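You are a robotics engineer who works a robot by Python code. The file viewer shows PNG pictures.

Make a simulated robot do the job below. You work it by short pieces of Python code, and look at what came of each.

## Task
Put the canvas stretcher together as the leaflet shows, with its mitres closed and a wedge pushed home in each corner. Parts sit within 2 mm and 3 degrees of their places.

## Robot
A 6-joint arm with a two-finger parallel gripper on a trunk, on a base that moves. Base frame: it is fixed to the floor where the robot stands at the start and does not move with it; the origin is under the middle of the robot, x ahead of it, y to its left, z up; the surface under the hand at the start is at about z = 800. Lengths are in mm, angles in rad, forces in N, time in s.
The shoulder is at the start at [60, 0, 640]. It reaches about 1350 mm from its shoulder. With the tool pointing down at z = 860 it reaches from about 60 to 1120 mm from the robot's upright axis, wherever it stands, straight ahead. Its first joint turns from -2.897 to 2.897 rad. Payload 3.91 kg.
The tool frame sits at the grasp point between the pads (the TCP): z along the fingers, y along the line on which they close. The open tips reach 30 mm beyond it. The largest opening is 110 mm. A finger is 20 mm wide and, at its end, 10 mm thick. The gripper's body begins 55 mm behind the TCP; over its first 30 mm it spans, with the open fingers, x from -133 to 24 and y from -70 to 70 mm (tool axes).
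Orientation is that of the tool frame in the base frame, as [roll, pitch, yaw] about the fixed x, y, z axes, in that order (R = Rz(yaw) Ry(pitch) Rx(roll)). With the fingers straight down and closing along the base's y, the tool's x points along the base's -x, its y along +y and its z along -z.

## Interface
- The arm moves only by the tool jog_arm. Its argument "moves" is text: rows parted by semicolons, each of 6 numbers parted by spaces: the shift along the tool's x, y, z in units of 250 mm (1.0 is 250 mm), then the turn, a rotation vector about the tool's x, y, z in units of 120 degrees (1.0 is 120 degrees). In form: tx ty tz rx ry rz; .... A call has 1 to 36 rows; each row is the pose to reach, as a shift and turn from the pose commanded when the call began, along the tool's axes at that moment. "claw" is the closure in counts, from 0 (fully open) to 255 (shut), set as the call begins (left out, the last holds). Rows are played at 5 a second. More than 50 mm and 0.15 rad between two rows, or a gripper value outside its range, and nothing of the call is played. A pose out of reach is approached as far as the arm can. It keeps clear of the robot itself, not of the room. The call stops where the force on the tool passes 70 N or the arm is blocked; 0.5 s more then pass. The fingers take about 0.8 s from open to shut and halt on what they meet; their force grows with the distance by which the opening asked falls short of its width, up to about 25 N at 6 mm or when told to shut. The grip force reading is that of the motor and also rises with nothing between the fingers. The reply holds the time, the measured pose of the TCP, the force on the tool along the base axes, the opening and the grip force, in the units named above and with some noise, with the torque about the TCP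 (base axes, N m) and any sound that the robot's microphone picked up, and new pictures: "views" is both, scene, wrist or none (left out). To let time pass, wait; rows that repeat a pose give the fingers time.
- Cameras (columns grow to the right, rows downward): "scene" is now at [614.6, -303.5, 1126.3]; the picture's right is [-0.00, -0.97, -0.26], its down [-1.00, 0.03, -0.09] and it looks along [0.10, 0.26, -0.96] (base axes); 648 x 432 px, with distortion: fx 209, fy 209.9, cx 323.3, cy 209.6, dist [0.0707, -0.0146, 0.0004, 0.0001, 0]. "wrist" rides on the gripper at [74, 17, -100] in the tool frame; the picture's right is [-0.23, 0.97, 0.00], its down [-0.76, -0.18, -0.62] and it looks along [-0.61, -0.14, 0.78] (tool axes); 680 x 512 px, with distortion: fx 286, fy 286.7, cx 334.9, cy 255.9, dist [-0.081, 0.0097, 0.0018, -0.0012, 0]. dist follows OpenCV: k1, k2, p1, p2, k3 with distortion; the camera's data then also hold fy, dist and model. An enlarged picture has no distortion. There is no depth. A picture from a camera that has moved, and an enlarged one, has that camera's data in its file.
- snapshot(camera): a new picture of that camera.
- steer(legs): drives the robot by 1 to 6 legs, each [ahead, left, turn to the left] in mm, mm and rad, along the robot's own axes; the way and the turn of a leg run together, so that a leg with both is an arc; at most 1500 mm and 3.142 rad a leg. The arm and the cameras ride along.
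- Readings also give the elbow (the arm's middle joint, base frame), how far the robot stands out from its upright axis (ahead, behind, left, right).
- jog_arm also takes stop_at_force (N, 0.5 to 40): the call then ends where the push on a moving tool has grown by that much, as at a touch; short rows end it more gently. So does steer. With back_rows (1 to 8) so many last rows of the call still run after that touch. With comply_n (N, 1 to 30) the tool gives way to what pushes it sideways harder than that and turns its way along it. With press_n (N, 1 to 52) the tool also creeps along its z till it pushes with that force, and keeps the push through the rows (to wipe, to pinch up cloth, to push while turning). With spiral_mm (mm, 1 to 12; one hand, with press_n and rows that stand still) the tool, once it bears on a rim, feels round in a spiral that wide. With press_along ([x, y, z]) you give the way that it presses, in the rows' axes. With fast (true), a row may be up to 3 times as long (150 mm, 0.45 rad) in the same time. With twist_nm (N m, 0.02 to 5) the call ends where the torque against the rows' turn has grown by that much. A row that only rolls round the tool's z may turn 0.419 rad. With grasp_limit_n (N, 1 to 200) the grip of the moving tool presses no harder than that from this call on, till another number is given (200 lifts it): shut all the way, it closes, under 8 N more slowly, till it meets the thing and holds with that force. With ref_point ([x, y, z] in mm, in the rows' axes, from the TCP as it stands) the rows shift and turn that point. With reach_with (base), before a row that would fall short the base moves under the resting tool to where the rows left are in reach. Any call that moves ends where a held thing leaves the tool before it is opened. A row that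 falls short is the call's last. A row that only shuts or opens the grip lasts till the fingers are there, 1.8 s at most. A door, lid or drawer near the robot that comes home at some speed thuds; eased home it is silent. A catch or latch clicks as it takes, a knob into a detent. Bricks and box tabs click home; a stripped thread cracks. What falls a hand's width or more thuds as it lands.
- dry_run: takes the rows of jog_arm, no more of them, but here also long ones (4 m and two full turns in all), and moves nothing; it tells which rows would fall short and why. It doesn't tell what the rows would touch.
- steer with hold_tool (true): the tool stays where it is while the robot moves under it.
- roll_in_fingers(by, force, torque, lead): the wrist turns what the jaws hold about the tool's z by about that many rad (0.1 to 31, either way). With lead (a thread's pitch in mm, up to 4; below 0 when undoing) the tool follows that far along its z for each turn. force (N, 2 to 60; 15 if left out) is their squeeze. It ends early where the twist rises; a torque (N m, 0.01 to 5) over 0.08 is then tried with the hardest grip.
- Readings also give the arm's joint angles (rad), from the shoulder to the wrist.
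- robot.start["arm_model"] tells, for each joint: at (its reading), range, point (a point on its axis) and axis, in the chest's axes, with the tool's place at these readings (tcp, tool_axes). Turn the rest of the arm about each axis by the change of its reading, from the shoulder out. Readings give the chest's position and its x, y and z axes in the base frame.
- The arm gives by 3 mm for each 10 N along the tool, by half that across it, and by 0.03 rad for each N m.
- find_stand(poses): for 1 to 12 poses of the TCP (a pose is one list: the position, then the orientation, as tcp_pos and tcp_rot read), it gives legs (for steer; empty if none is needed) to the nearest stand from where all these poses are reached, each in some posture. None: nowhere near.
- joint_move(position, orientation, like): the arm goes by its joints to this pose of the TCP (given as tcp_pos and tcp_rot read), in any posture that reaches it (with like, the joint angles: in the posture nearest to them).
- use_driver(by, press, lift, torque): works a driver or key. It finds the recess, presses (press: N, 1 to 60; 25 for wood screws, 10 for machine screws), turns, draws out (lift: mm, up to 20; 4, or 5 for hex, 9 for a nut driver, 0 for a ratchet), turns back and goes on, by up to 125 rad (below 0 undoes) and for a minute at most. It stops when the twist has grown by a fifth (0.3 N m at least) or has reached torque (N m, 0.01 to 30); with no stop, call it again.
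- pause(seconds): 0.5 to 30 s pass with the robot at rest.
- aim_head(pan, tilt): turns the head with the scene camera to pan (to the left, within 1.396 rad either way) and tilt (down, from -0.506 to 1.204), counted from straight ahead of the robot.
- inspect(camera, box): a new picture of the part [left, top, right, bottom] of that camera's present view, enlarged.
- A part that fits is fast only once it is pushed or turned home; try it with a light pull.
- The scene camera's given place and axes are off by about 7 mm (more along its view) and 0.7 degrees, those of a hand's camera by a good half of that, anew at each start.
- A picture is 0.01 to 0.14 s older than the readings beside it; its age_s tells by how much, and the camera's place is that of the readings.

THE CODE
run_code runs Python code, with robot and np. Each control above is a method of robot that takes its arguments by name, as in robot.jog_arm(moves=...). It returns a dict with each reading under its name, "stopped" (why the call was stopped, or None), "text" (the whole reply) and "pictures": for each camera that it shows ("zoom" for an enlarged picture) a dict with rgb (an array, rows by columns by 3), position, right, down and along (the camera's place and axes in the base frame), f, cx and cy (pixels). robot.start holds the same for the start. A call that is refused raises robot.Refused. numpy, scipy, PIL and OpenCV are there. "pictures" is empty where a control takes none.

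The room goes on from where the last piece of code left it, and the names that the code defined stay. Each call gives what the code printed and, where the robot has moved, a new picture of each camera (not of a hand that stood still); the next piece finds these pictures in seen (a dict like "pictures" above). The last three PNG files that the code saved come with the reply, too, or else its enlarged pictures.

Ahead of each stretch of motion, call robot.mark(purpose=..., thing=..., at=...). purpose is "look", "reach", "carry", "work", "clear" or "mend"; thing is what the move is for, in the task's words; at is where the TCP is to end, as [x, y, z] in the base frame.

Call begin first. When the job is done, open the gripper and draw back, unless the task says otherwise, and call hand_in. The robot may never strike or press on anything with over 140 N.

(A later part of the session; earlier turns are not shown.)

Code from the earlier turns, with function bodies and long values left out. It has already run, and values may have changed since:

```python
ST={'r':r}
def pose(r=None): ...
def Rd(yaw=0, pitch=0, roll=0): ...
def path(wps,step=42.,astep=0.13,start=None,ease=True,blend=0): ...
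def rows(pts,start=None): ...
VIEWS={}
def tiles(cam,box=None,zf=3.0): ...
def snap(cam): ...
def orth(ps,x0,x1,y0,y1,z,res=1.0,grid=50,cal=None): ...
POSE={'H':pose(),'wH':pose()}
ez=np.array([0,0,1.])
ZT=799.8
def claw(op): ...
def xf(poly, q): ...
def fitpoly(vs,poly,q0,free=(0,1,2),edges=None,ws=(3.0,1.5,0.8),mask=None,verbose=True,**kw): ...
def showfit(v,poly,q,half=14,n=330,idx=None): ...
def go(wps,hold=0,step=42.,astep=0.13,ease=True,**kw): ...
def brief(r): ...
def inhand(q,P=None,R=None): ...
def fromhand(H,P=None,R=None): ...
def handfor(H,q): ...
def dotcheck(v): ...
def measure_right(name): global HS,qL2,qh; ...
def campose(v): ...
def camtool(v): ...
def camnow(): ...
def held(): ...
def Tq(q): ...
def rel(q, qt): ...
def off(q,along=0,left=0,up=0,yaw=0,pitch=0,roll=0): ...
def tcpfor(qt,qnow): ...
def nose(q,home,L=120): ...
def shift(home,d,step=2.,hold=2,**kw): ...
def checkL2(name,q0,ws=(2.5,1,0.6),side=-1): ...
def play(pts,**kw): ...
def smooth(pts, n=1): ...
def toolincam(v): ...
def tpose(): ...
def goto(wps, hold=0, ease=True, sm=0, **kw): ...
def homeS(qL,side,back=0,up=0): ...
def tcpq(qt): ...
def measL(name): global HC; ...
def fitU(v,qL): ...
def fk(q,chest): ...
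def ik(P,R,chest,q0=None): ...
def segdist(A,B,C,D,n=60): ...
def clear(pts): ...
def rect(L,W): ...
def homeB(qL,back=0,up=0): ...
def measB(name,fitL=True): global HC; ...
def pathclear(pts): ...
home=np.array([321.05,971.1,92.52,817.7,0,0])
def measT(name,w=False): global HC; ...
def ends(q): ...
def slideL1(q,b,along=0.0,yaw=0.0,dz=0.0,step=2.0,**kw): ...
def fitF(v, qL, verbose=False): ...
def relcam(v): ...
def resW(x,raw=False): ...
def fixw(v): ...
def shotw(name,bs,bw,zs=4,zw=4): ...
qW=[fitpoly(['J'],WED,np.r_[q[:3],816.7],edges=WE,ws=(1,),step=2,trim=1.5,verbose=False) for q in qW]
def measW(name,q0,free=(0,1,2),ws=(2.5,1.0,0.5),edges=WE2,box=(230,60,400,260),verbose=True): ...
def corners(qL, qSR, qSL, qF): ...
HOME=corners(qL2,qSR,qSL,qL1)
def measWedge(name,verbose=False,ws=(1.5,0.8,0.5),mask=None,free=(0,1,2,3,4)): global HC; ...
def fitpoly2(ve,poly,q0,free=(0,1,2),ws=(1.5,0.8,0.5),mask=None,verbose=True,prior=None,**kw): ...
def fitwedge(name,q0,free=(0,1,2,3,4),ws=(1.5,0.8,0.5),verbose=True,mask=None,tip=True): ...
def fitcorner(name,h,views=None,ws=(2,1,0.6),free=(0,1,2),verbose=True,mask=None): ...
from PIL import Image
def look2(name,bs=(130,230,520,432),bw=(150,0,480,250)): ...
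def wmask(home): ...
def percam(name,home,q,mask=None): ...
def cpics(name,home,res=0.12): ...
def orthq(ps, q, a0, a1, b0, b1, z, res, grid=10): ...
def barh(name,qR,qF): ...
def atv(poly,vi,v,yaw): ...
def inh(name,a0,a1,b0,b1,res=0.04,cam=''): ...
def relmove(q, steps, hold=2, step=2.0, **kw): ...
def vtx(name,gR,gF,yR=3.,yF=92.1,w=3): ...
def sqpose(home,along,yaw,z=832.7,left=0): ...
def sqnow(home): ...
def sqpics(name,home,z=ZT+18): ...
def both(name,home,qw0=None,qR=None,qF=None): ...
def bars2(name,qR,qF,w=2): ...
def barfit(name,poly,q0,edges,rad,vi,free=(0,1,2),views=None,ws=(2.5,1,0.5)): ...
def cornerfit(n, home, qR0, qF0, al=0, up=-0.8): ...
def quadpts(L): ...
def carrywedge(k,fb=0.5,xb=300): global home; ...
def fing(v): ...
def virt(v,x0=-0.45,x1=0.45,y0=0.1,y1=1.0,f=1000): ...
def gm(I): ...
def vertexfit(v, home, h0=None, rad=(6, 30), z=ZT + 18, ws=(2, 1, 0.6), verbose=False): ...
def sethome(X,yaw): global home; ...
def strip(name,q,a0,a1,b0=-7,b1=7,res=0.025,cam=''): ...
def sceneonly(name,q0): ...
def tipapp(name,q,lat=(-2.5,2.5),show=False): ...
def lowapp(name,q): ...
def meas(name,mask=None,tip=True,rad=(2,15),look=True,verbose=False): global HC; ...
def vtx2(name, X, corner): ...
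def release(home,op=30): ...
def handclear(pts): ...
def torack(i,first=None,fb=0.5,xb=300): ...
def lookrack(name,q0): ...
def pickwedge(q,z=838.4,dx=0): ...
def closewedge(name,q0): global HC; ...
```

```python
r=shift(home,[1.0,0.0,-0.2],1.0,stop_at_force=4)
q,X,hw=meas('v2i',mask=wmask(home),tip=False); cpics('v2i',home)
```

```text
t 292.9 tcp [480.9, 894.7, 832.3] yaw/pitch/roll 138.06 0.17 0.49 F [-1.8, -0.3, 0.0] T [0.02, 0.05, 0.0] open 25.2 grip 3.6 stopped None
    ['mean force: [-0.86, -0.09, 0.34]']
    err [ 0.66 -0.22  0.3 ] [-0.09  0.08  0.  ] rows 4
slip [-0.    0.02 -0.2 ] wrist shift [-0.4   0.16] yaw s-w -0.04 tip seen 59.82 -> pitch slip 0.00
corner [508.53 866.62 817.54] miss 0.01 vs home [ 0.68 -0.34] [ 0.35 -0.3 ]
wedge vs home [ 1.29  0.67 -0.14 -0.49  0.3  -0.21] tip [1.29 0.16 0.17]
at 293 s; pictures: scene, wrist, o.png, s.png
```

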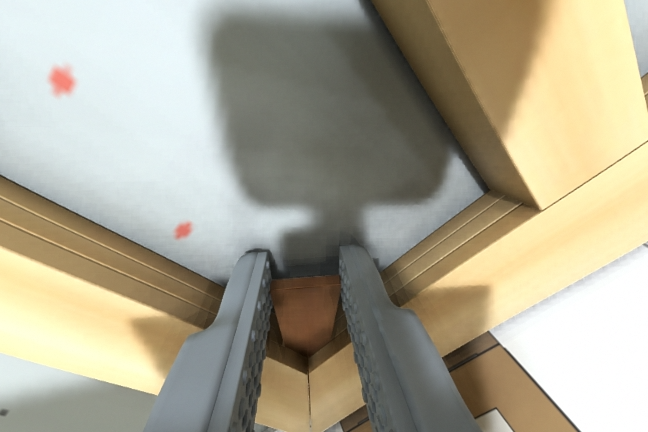

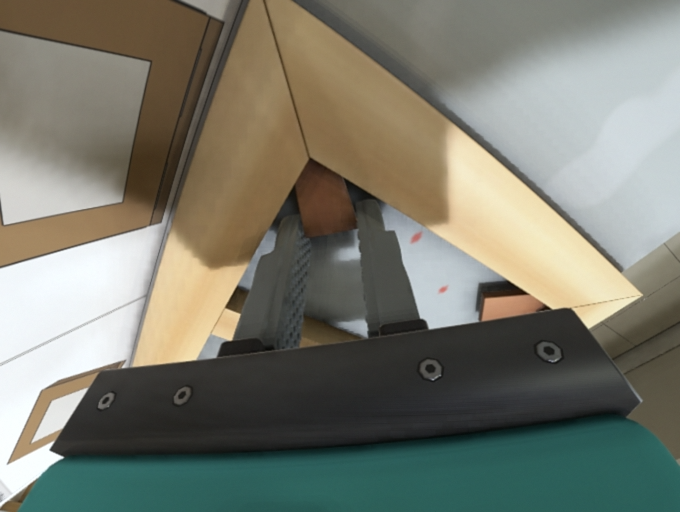

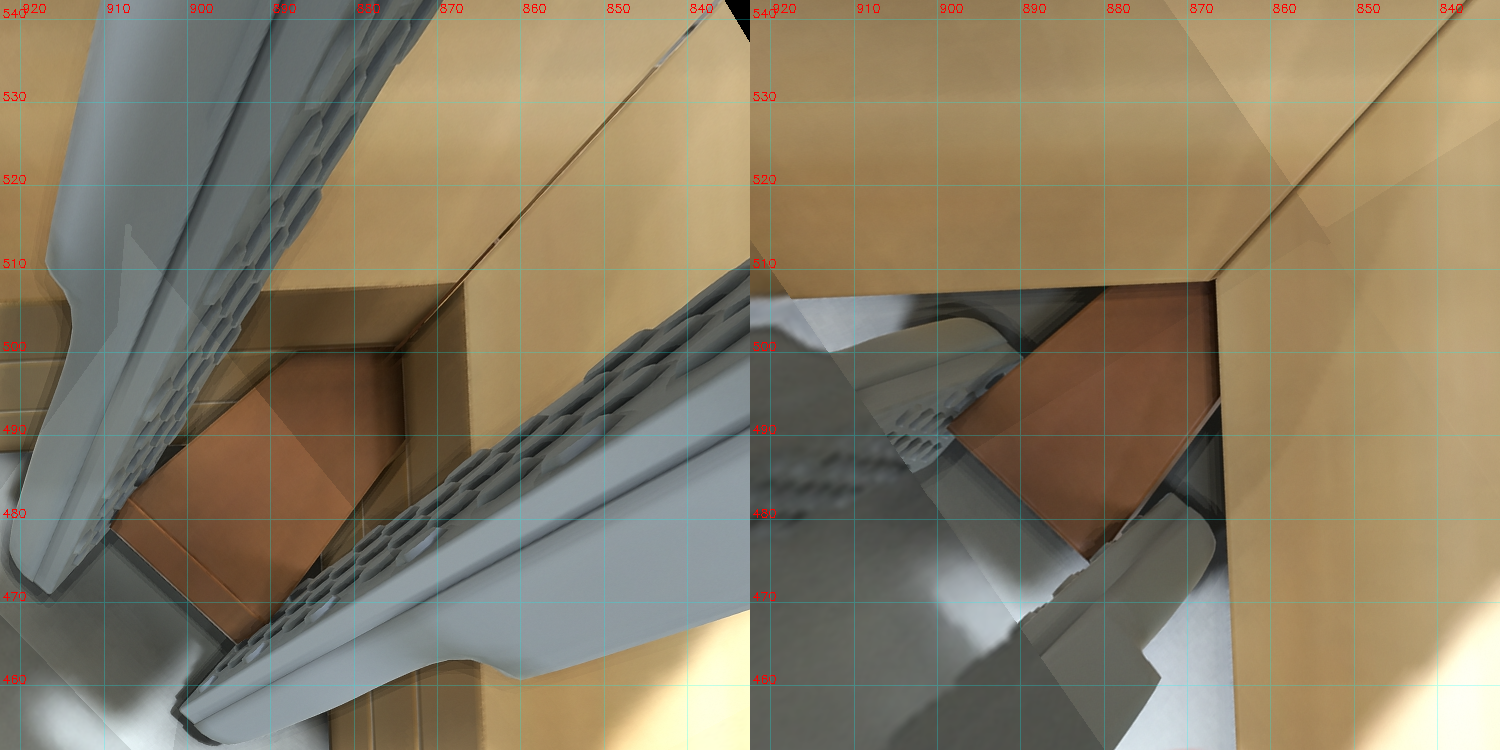

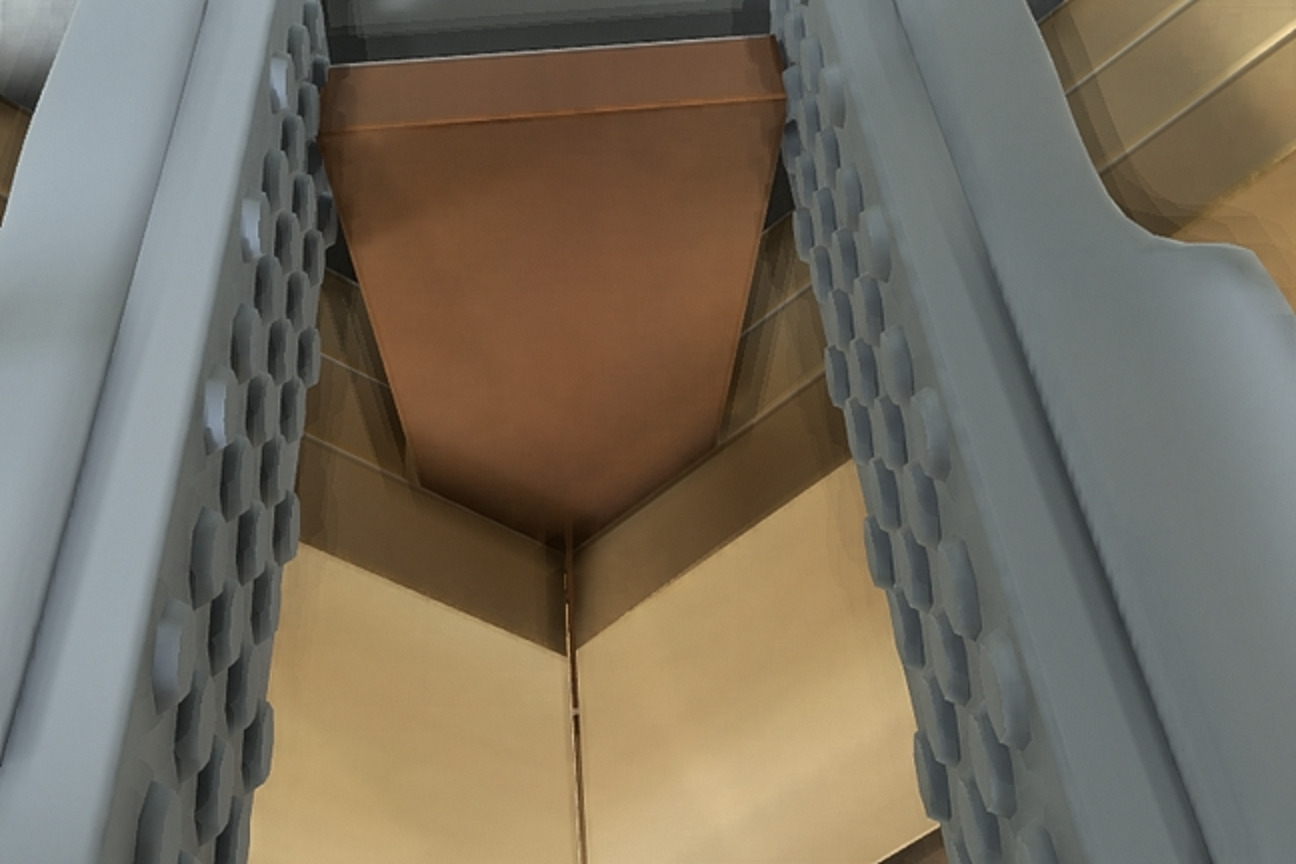

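```python
r=release(home,28.6)
VIEWS['v2j']=[snap('scene')]+tiles('scene',[130,200,520,432],4); POSE['v2j']=pose(); VIEWS['wv2j']=[snap('wrist')]+tiles('wrist',[80,0,680,370],3); fixw('v2j')
for p in VIEWS['wv2j']: p['position']=p['position']+[-0.4,0.15,0]
Image.fromarray(orth(VIEWS['wv2j'],280,560,810,1150,ZT+18,0.3,20)).save('b.png')
wps,ok=torack(3,np.array([-25,-10,55]),xb=330)
```

```text
t 294.6 tcp [477.1, 899.6, 862.1] yaw/pitch/roll 138.06 0.17 0.49 F [0.1, 0.3, -1.1] T [0.01, 0.01, 0.0] open 28.6 grip 0.1 stopped None
    err [-0.86  2.19 -0.2 ] [0. 0. 0.] rows 5
30 every row is in reach
min clearance forearm/upper arm, leaflet 1, 2: [182. 304. 228. 562.] joint 7 -2.46 -1.35
hand clearance leaflet 1, 2, label [60. 51. 91.] at rows [20  0 29]
at 295 s; pictures: scene, wrist, b.png
```

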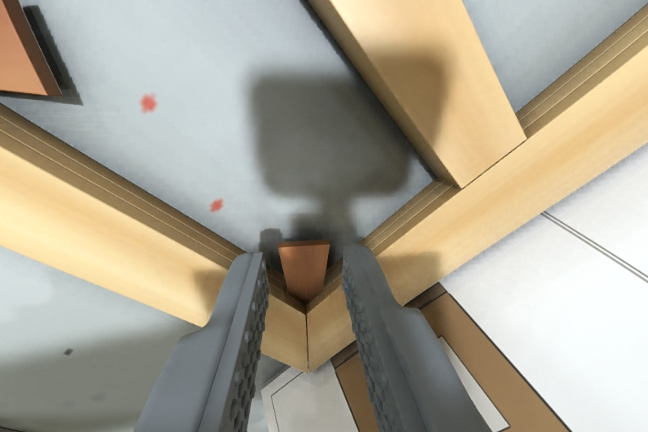

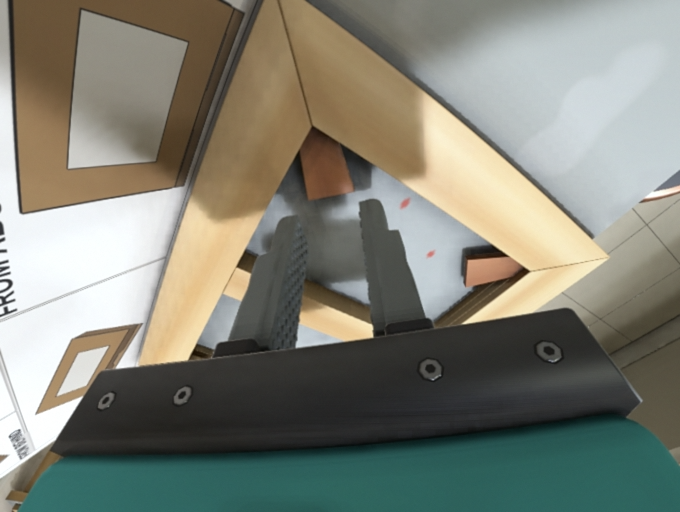

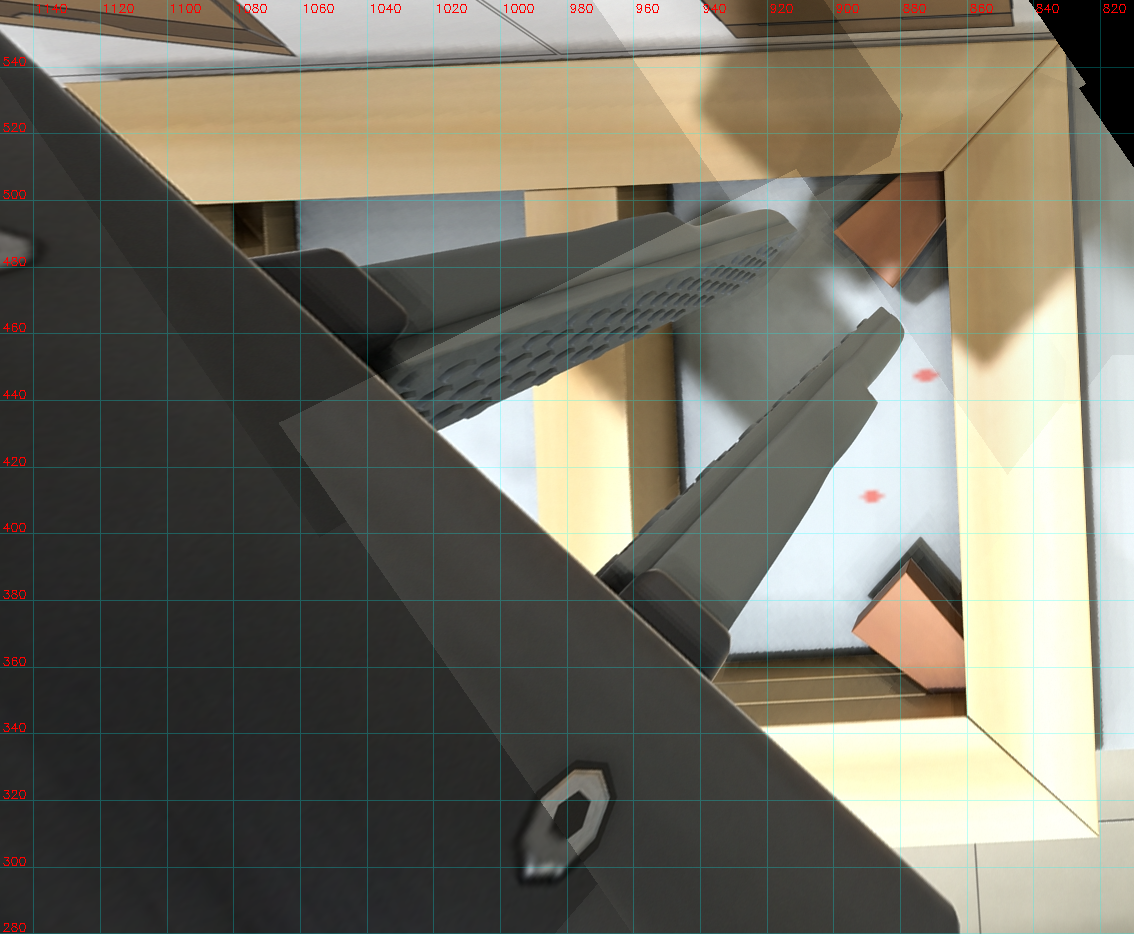

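```python
HOME['BL']=sethome(np.array([499.0,1091.0]),47.3); print(HOME['BL'])
ch=np.array(ST['r']['chest position']); q_=ST['r']['joint angles']; print(q_, ST['r']['text'].split('\n')[9:11])
print([ (j['at'],j['range']) for j in robot.start['arm_model']['joints']] if isinstance(robot.start['arm_model'],dict) and 'joints' in robot.start['arm_model'] else robot.start['arm_model'])
for y in (160,190,215,227.3):
    q_,p_,e=ik(np.array([450,1035,850.]),Rd(y),ch,q_)
print(np.round(q_,3),e)
for al in (-33,0):
    P=xf([[al,0]],home)[0]; P[2]=832; q_,p_,e=ik(P,Rd(227.3),ch,q_); print(al,np.round(q_,3),e)
    P0,R0=pose(); pts=[(P0+(P-P0)*t+ez*20*(t<1),Rd(138+(227.3-138)*t)) for t in (0.25,0.5,0.75,1)]; print(robot.dry_run(moves=rows(pts))['text'])
```

```text
[ 471.87361321 1061.60341619   47.3         811.18521378   -0.            0.        ]
[-0.831, 0.056, 0.0, 1.894, 0.002, 1.197, -1.58] ["joints allow a turn about the tool's z of: [4.538, -1.396]", 'robot x, y, heading: [7.2, 452.5, -0.003]']
{'at': [0.64752, -0.08378, 0.0, 1.62787, 0.0007, 1.59645, -0.64734], 'range': [[-2.86234, 2.86234], [-1.46608, 2.05949], [0.0, 0.0], [0.03491, 2.56563], [-2.86234, 2.86234], [-2.00713, 2.00713], [-3.00197, 3.00197]], 'point': [[-1.1, 0.5, -149.3], [-1.5, 0.6, 0.7], [-13.7, 9.8, 177.8], [-5.6, 3.4, 595.2], [132.9, -101.4, 646.6], [429.5, -325.8, 657.4], [429.8, -325.8, 587.4]], 'axis': [[0.0023, -0.001, -1.0], [0.6032, 0.7976, 0.0006], [0.0, 0.0, 0.0], [0.6032, 0.7976, 0.0006], [0.7973, -0.6029, 0.0291], [0.6032, 0.7976, 0.0013], [0.0036, -0.0011, -1.0]], 'slides': [False, False, False, False, False, False, False], 'tcp': [430.3, -326.0, 452.4], 'tool_axes': [[-1.0, 0.0001, -0.0036], [0.0001, 1.0, -0.0011], [0.0036, -0.0011, -1.0]]}
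[-0.989  0.209  0.     1.734  0.003  1.199 -2.979] 2.2737367544323206e-13
-33 [-0.992  0.22   0.     1.753  0.003  1.169 -2.976] 2.0463630789890885e-12
every row is in reach
0 [-0.984  0.273  0.     1.682  0.003  1.188 -2.984] 2.2737367544323206e-13
every row is in reach
at 295 s; pictures: scene, wrist
```

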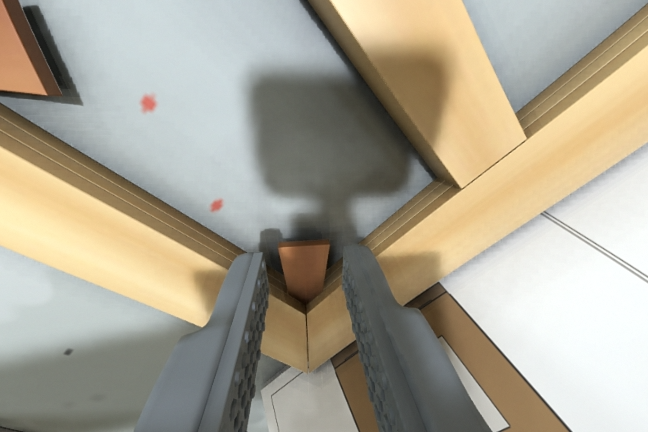

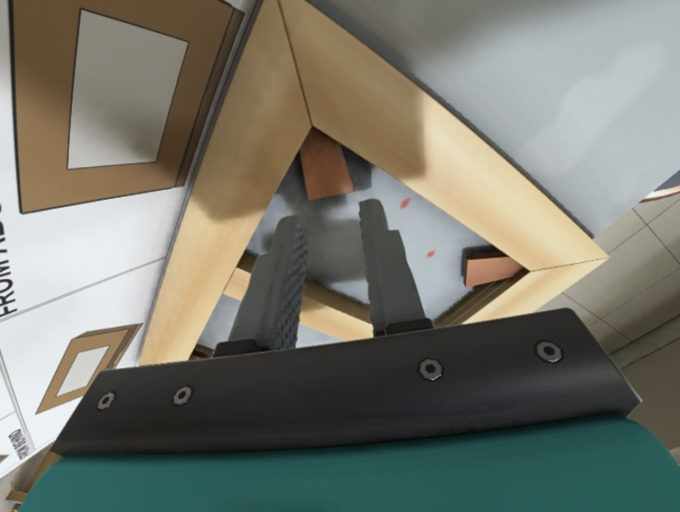

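```python
Rg3=Rd(qW[3][2]+180-3.5)
wps=[(w[0],Rg3 if i>=3 else w[1],w[2]) for i,w in enumerate(wps)]
r=goto(wps,sm=2,claw=claw(36)); qg=lookrack('I5',qW[3])
def pickwedge(q,z=838.6,dy=0):
    G=xf([[0.3,0]],q)[0]; G[2]=z; Rg=Rd(q[2]+180+dy); G=G-Rg[:,1]*0.46
    r=goto([(G+ez*14,Rg,12),(G,Rg,5)],hold=2,ease=False); P,R=tpose(); d=R.T@(Tq(q)[0]-P); print('butt in tool',d.round(2)); return d
assert np.abs(rel(qg,qW[3])[:3]).max()<1.5
d=pickwedge(qg,dy=-3.5)
if abs(d[1]-0.46)<1.0: qh3=closewedge('I7',qg)
```

```text
t 301.9 tcp [701.6, -89.8, 874.1] yaw/pitch/roll 87.98 -0.11 -0.09 F [-0.9, -0.2, 0.1] T [-0.04, -0.02, 0.01] open 35.5 grip 0.1 stopped None
    true [701.1  -90.29 874.42] err [ 3.   -0.89 -1.88] [-0.02 -0.19  0.34] rows 30
fit [695.78 -89.12 -88.93 817.06   0.     0.  ] | I5(0-1):50/0.06 I5(4-5):50/-0.04 I5(5-0):21/-0.13 I5(1-4):10/-0.21 wI5(0-1):50/-0.14 wI5(4-5):50/-0.03 wI5(5-0):21/-0.02 wI5(2-3):6/-0.14
moved [ 0.01 -0.32  0.36  0.01 -0.    0.  ] butt in tool [-0.99  5.55 57.34]
t 303.4 tcp [696.8, -89.0, 838.4] yaw/pitch/roll 87.41 0.06 -0.03 F [0.4, 0.1, -0.5] T [0.02, 0.0, -0.03] open 35.5 grip 0.1 stopped None
    ['mean force: [0.14, 0.12, -0.28]']
    true [696.   -89.23 838.15] err [-0.24  0.21 -0.45] [ 0.05 -0.11 -0.16] rows 7
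butt in tool [-0.08  0.27 21.09]
t 304.8 tcp [697.6, -89.6, 837.8] yaw/pitch/roll 87.47 0.29 0.26 F [0.1, 0.7, 0.3] T [0.04, 0.0, -0.03] open 25.0 grip 8.8 stopped None
    ['mean force: [-0.05, -0.04, 0.05]']
    err [ 0.8 -0.6 -0.6] [0.24 0.29 0.06] rows 3
fit [696.08 -89.21 -89.91 817.1    0.     0.  ] | I7(0-1):50/-0.01 I7(4-5):50/-0.14 I7(5-0):21/-0.20 I7(1-4):10/-0.01 wI7(0-1):48/-0.13 wI7(4-5):50/-0.03 wI7(5-0):21/-0.06 wI7(2-3):6/-0.14
moved [ 0.1   0.3   0.04 -0.98 -0.    0.  ] tip 60.55 low -4.92 butt in tool [ 0.34  0.46 20.89]
at 305 s; pictures: scene, wrist, a.png
```

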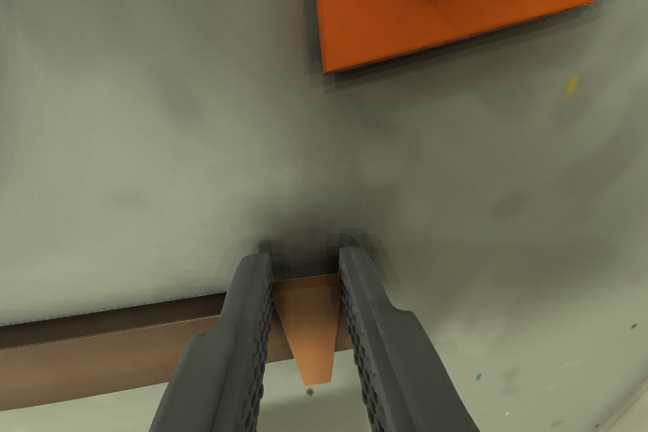

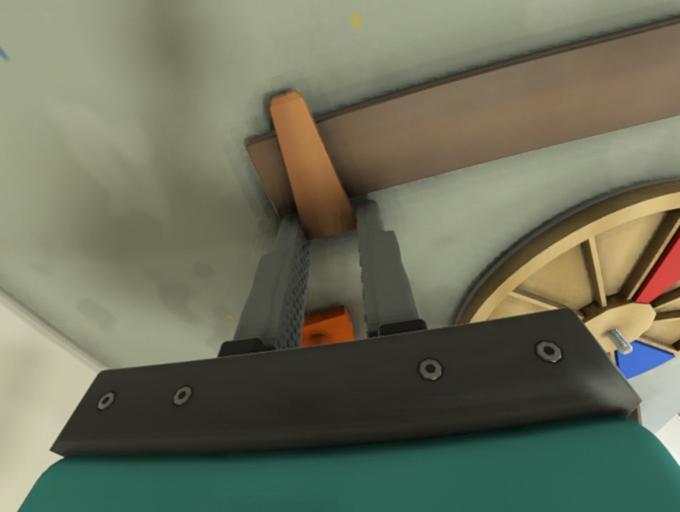

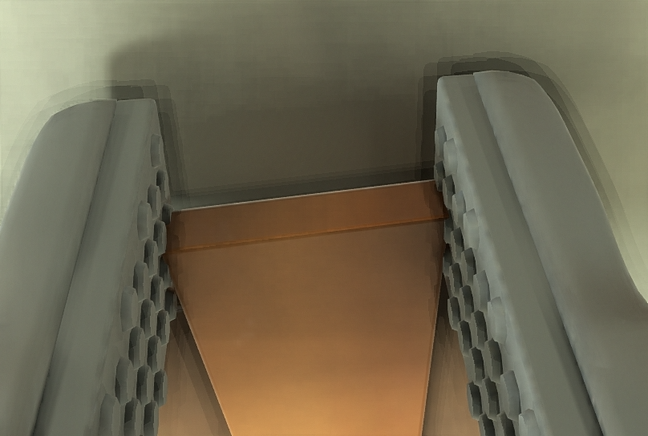

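```python
HC=inhand(off(qh3,0,0,0,0,0.32),*campose('I7'))
wps,n=carrywedge('BL',fb=0.5,xb=330)
pts=smooth(path(wps,start=tpose()),2); ok=n<=36 and handclear(pts)>30 and 'every row' in robot.dry_run(moves=rows(pts,tpose()))['text']
if ok:
    r=goto(wps,sm=2); print(r['joint angles'])
    q,X,hw=meas('v3a',rad=(9,24),verbose=True); cpics('v3a',home)
```

```text
36 every row is in reach
min clearance forearm/upper arm, leaflet 1, 2: [177. 302. 236. 518.] joint 7 -2.93 -2.12
hand clearance leaflet 1, 2, label [61. 41. 71.] at rows [ 9 35  0]
hand clearance leaflet 1, 2, label [61. 41. 71.] at rows [ 9 35  0]
t 313.5 tcp [448.6, 1039.5, 850.7] yaw/pitch/roll -135.54 0.57 0.15 F [-0.3, -0.3, -0.2] T [0.02, 0.01, -0.02] open 25.0 grip 9.4 stopped None
    true [ 449.81 1039.26  850.89] err [ 0.81  1.63 -1.19] [ 0.03  0.17 -0.16] rows 36
[-0.998, 0.213, 0.0, 1.719, -0.002, 1.216, -2.92]
fit [ 448.47 1038.25   47.14  829.99   -0.09    0.14] | v3a(0-1):50/-0.07 v3a(4-5):49/-0.07 v3a(5-0):21/-0.01
fit [ 450.24 1038.79   47.07  829.99   -0.09    0.14] | wv3a(0-1):46/0.01 wv3a(4-5):50/0.15 wv3a(5-0):20/0.00
fit [ 471.94 1061.43   47.3   817.69   -0.      0.  ] | wv3a(0-1):43/0.01 wv3a(1-2):43/0.00
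fit [ 471.96 1061.13   47.3   817.69   -0.      0.  ] | v3a(0-1):9/-0.02 v3a(1-2):12/-0.03
slip [-1.26  0.79  0.01] wrist shift [-1.46 -0.16] yaw s-w 0.07 tip seen 59.6 -> pitch slip -0.10
corner [ 499.14 1090.74  817.61] miss 0.24 vs home [-0.08 -0.17] [-0.29 -0.39]
wedge vs home [-32.55   1.36  18.81  -0.16  -0.09   0.14] tip [-32.55   1.19  18.72]
at 314 s; pictures: scene, wrist, o.png, s.png
```

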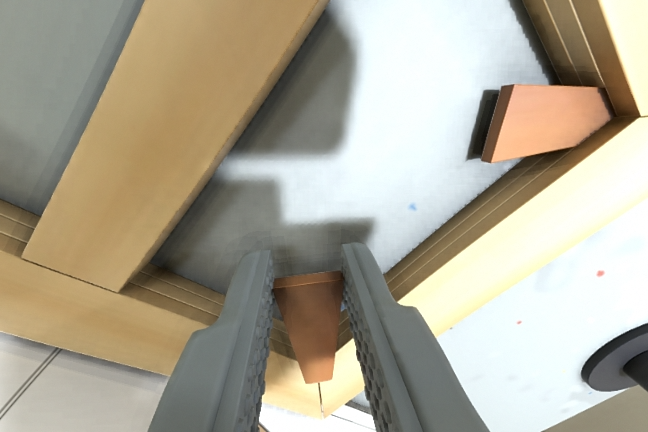

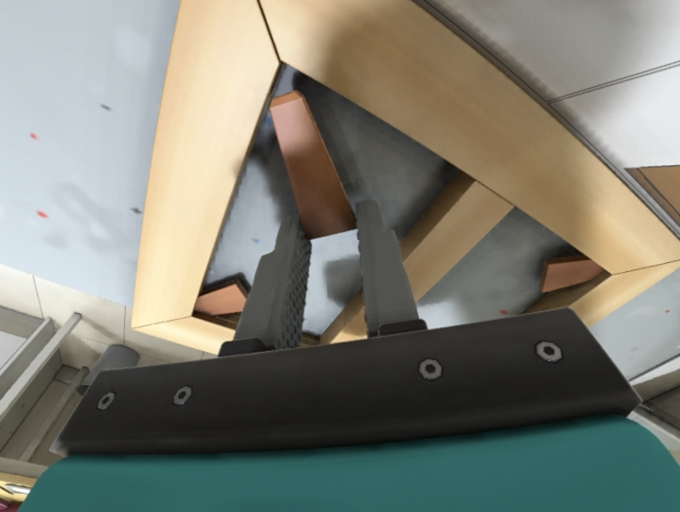

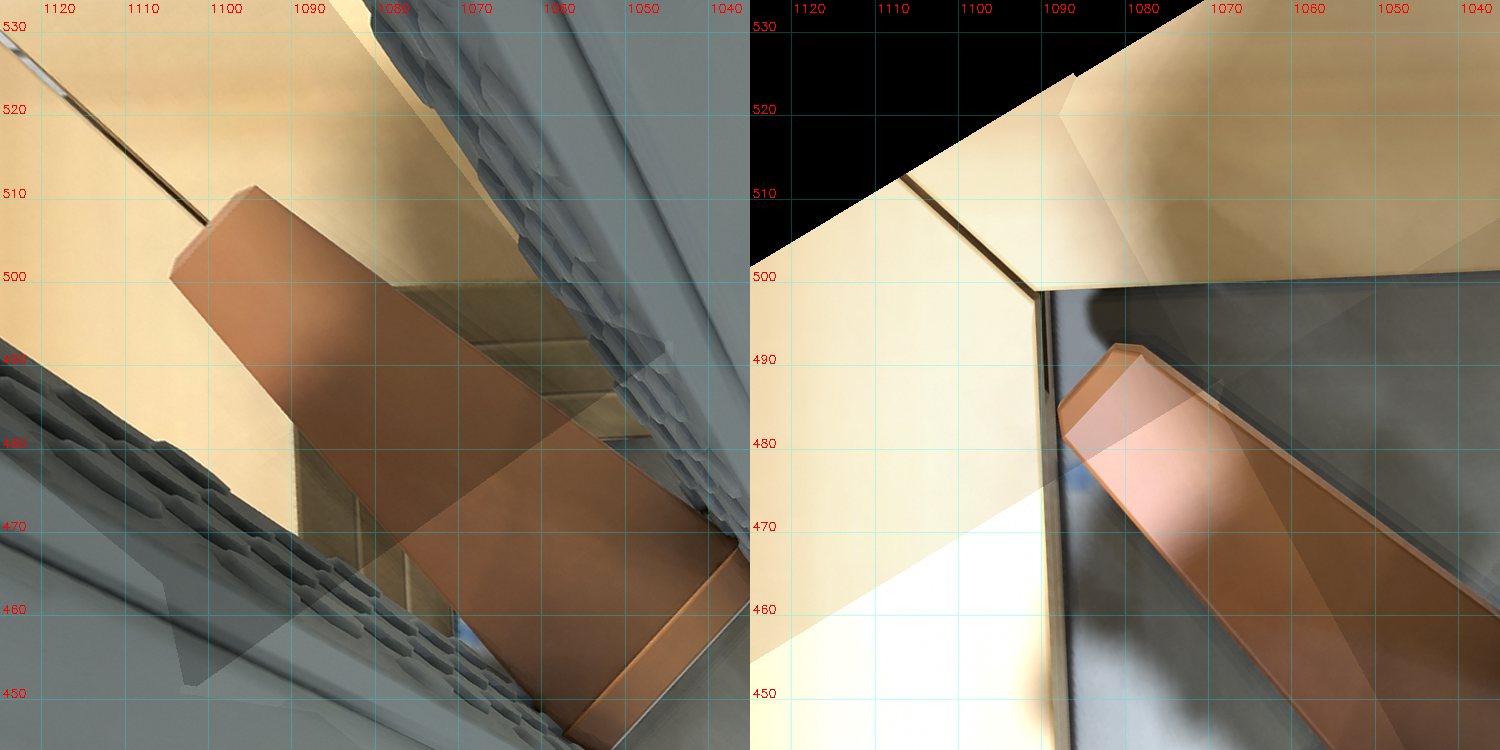

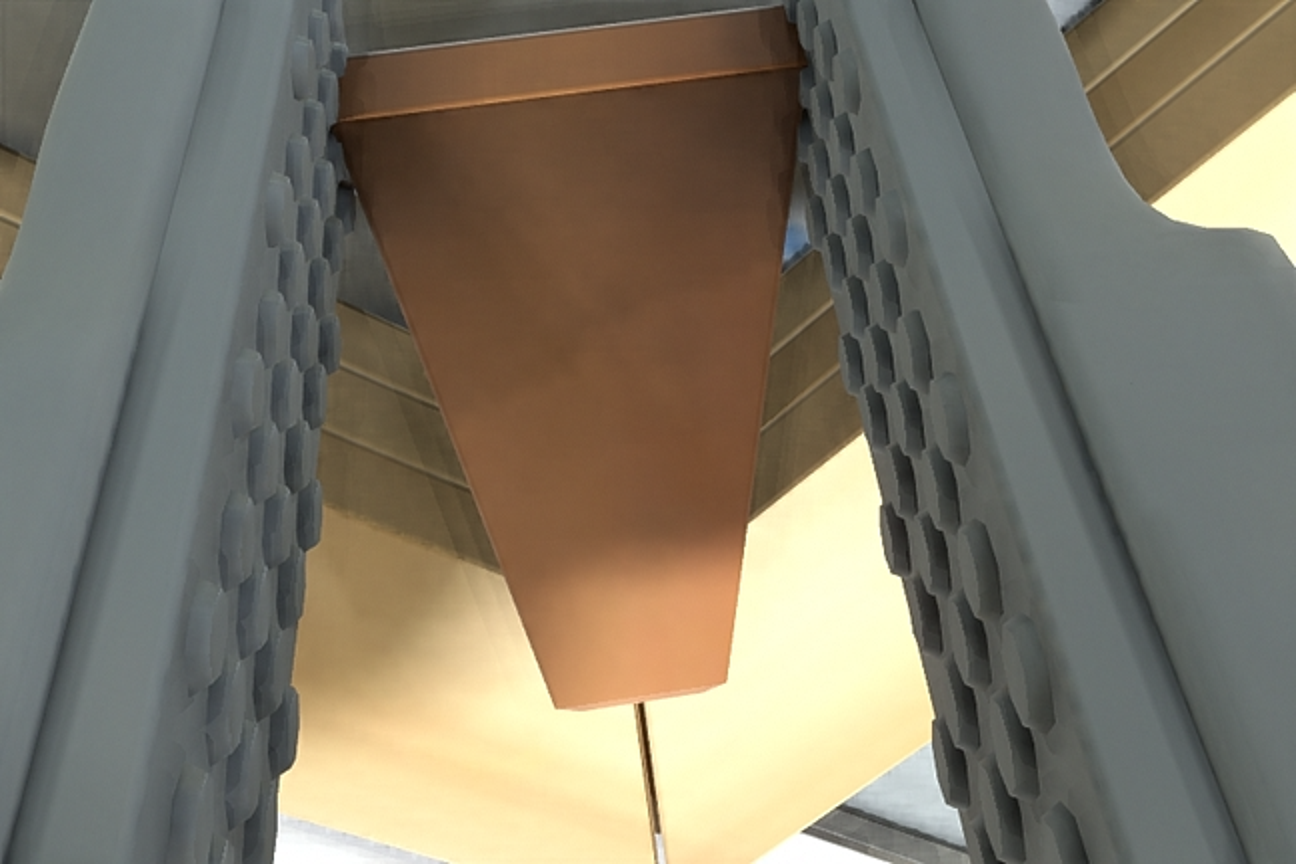

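```python
HOME['BL']=sethome(X,47.35)
Pa,Ra=tcpq(off(home,-31,0.7,8)); Pb,Rb=tcpq(off(home,-29.3,0.7,0.1))
r=goto([(Pa,Ra,5),(Pb,Rb,3)],hold=2,ease=False)
q,X,hw=meas('v3b'); cpics('v3b',home); Image.fromarray(np.hstack([strip('v3b',q,-7,3),strip('v3b',q,55,65)])).save('a.png')
```

```text
t 315.0 tcp [452.6, 1039.8, 833.9] yaw/pitch/roll -135.54 0.57 0.15 F [0.7, -0.7, 0.0] T [0.0, 0.02, 0.02] open 25.0 grip 9.1 stopped None
    ['mean force: [0.22, 0.55, -0.47]']
    true [ 453.31 1039.65  833.48] err [ 0.69 -1.26  1.3 ] [ 0.01  0.16 -0.21] rows 7
slip [-0.   -0.01  0.  ] wrist shift [-1.47 -0.16] yaw s-w 0.20 tip seen 59.7 -> pitch slip -0.06
corner [ 499.06 1090.97  817.5 ] miss 0.06 vs home [0.12 0.2 ] [-0.36  0.19]
wedge vs home [-29.79  -0.62   1.4   -0.2   -0.1    0.13] tip [-29.79  -0.83   1.3 ]
at 315 s; pictures: scene, wrist, o.png, s.png, a.png
```

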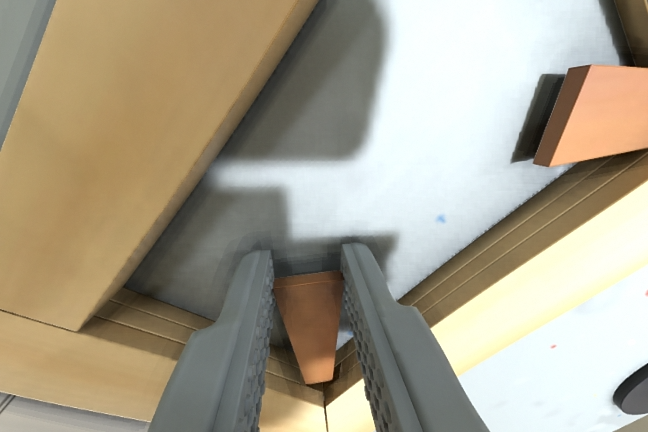

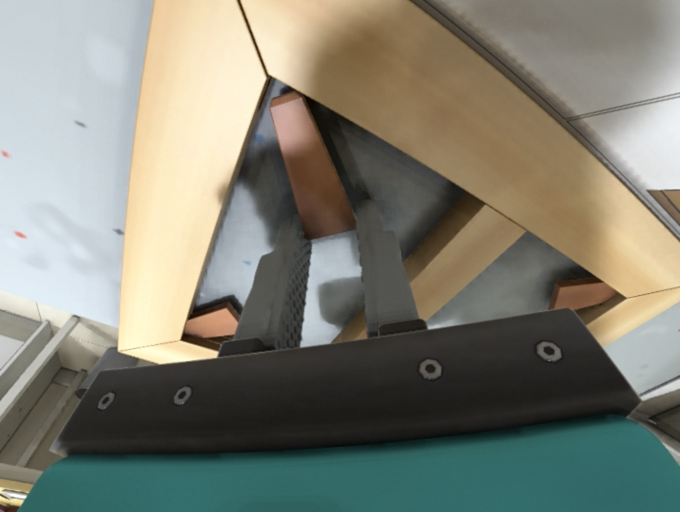

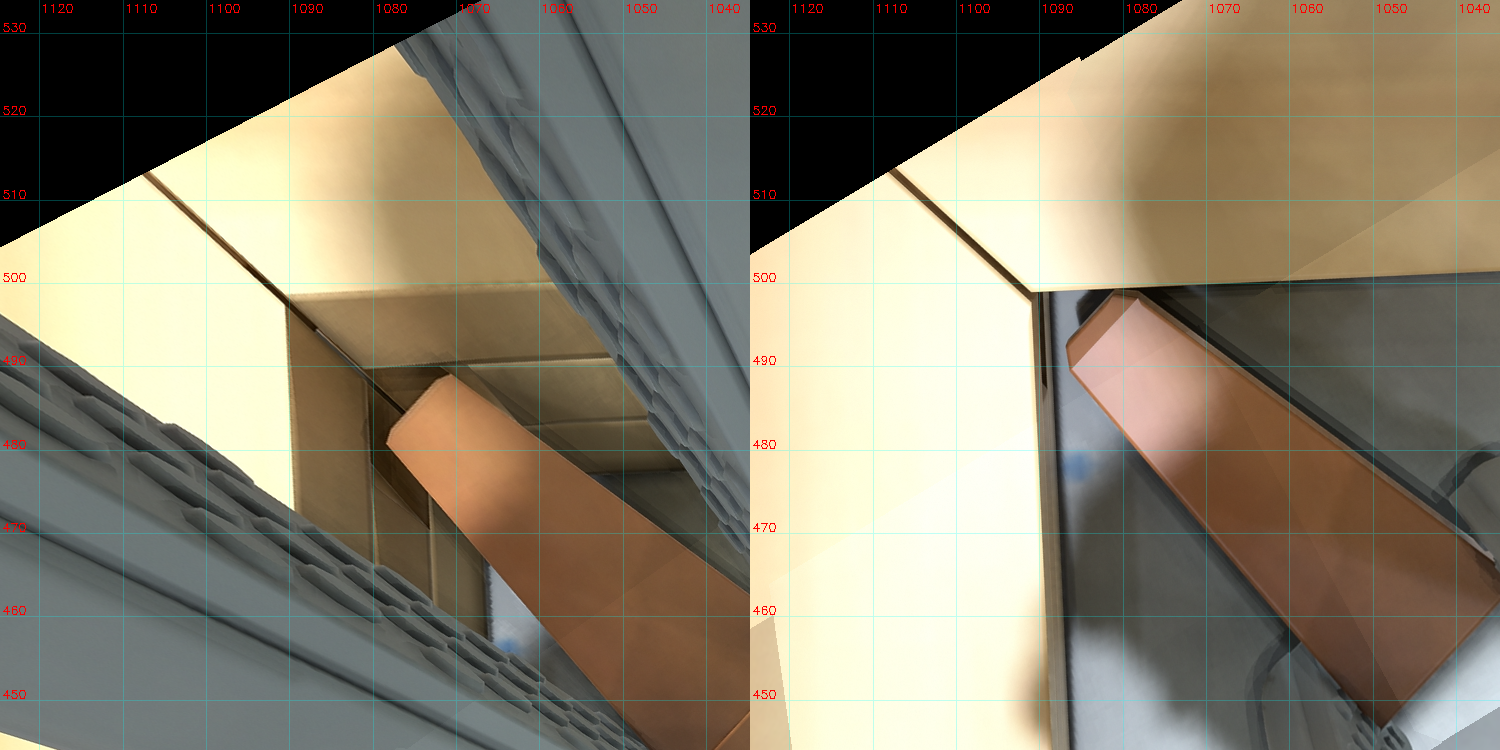

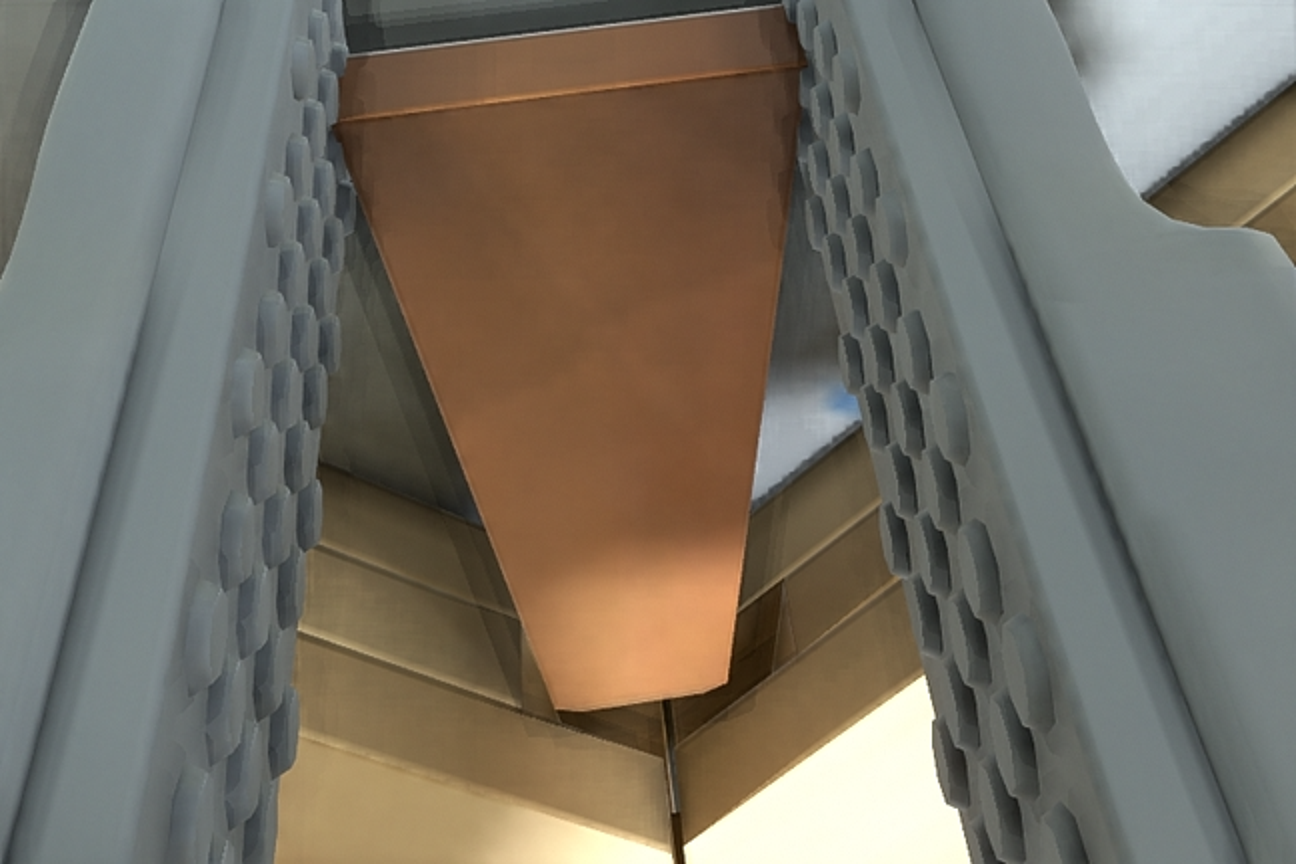

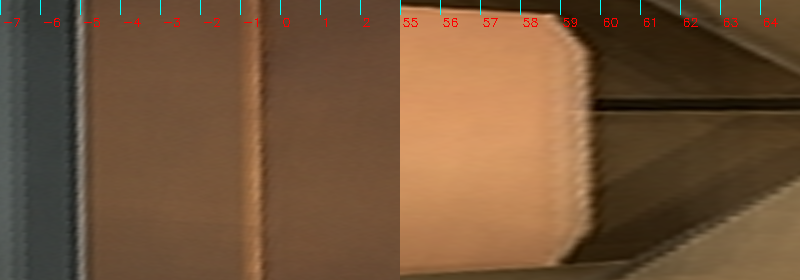

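```python
HOME['BL']=sethome(X,47.35); d=rel(q,home); print(d)
r=relmove(q,[(1.3,0.7-d[1],0.1-d[2],0.15,0.1,0)],step=1.2)
q,X,hw=meas('v3c'); cpics('v3c',home)
```

```text
[-29.9   -0.83   1.4   -0.2   -0.1    0.13]
t 315.9 tcp [451.9, 1041.5, 832.3] yaw/pitch/roll -134.97 0.63 0.15 F [0.4, -0.3, 1.4] T [-0.01, -0.03, 0.01] open 25.0 grip 9.2 stopped None
    ['mean force: [0.52, 0.08, 0.01]']
    err [-0.43 -0.27 -0.3 ] [-0.11  0.11  0.42] rows 4
slip [0.02 0.   0.02] wrist shift [-1.43 -0.12] yaw s-w 0.22 tip seen 59.7 -> pitch slip -0.06
corner [ 499.13 1091.07  817.36] miss 0.08 vs home [ 0.14 -0.01] [-0.73 -0.  ]
wedge vs home [-29.36   0.97  -0.39   0.32  -0.19   0.12] tip [-29.36   1.31  -0.59]
at 316 s; pictures: scene, wrist, o.png, s.png
```

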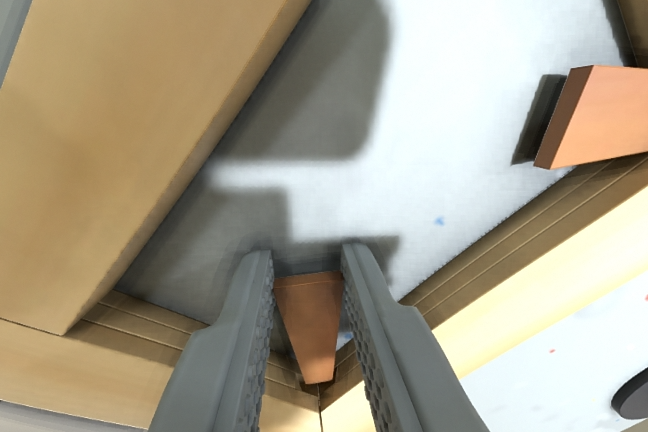

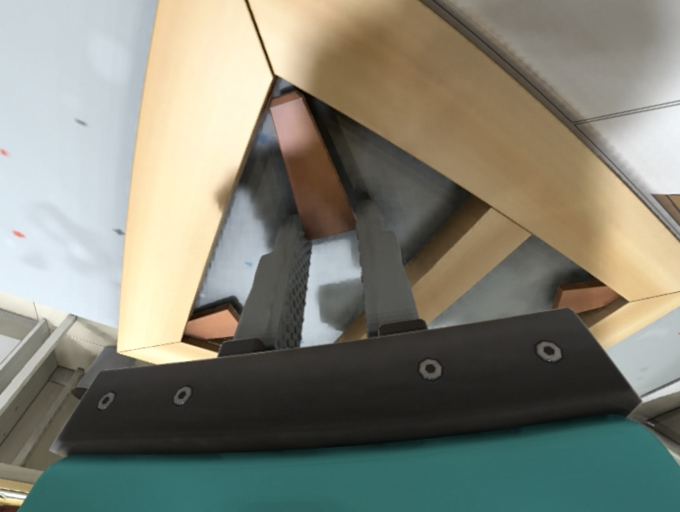

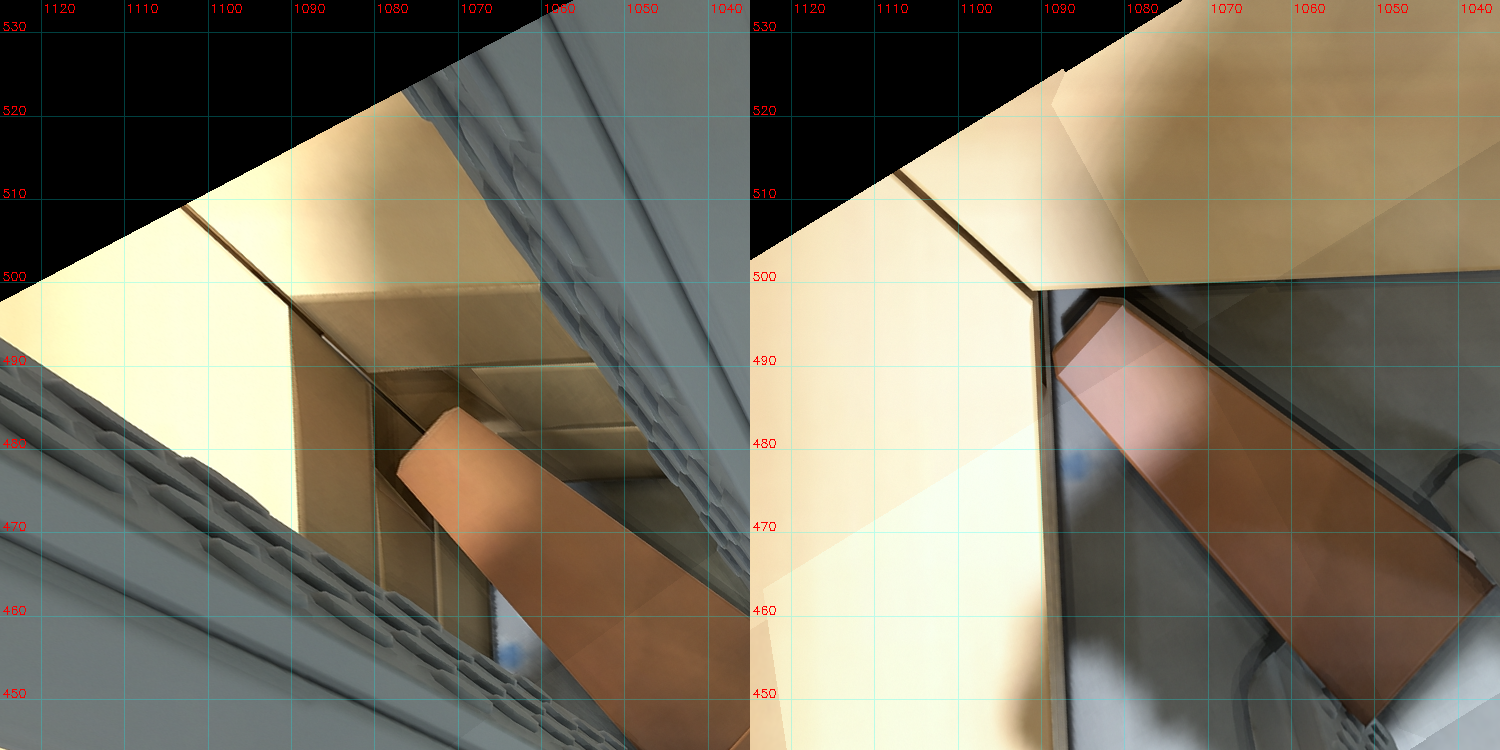

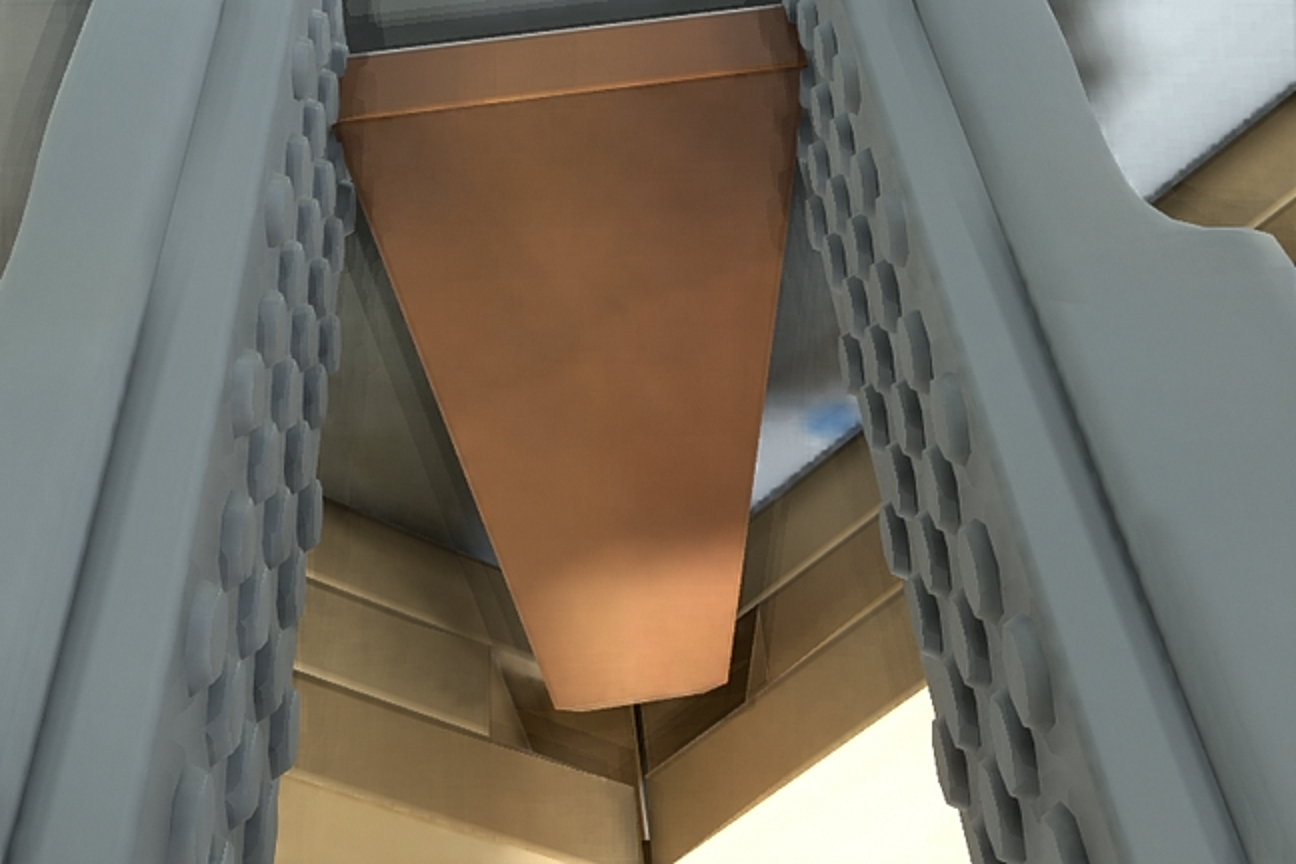

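```python
robot.mark(purpose='work',thing='push the wedge into the back left corner',at=list(tcpq(home)[0].round(1)))
r=relmove(q,[(0.5,-0.2,0.45,0,0,0),(2,-0.3,0.5,0,0,0),(9,-0.3,0.5,0,0,0)],step=1.7,stop_at_force=4,claw=255,grasp_limit_n=3)
q,X,hw=meas('v3d',mask=wmask(home)); cpics('v3d',home); Image.fromarray(strip('v3d',q,45,70)).save('a.png')
```

```text
t 317.7 tcp [458.6, 1047.9, 832.5] yaw/pitch/roll -134.97 0.34 0.26 F [0.4, -0.6, 0.1] T [-0.02, 0.04, 0.01] open 25.7 grip 4.3 stopped None
    ['mean force: [-0.21, 0.05, -0.5]']
    err [ 0.42 -0.05 -0.27] [ 0.12 -0.28  0.  ] rows 8
slip [-0.04  0.    0.09] wrist shift [-1.57 -0.17] yaw s-w 0.89 tip seen 58.7 -> pitch slip -0.52
corner [ 498.95 1091.2   817.58] miss 0.09 vs home [0.12 0.26] [-0.17  0.2 ]
wedge vs home [-20.84   0.63   0.35   0.41   0.21   0.11] tip [-20.84   1.06   0.57]
at 318 s; pictures: scene, wrist, o.png, s.png, a.png
```

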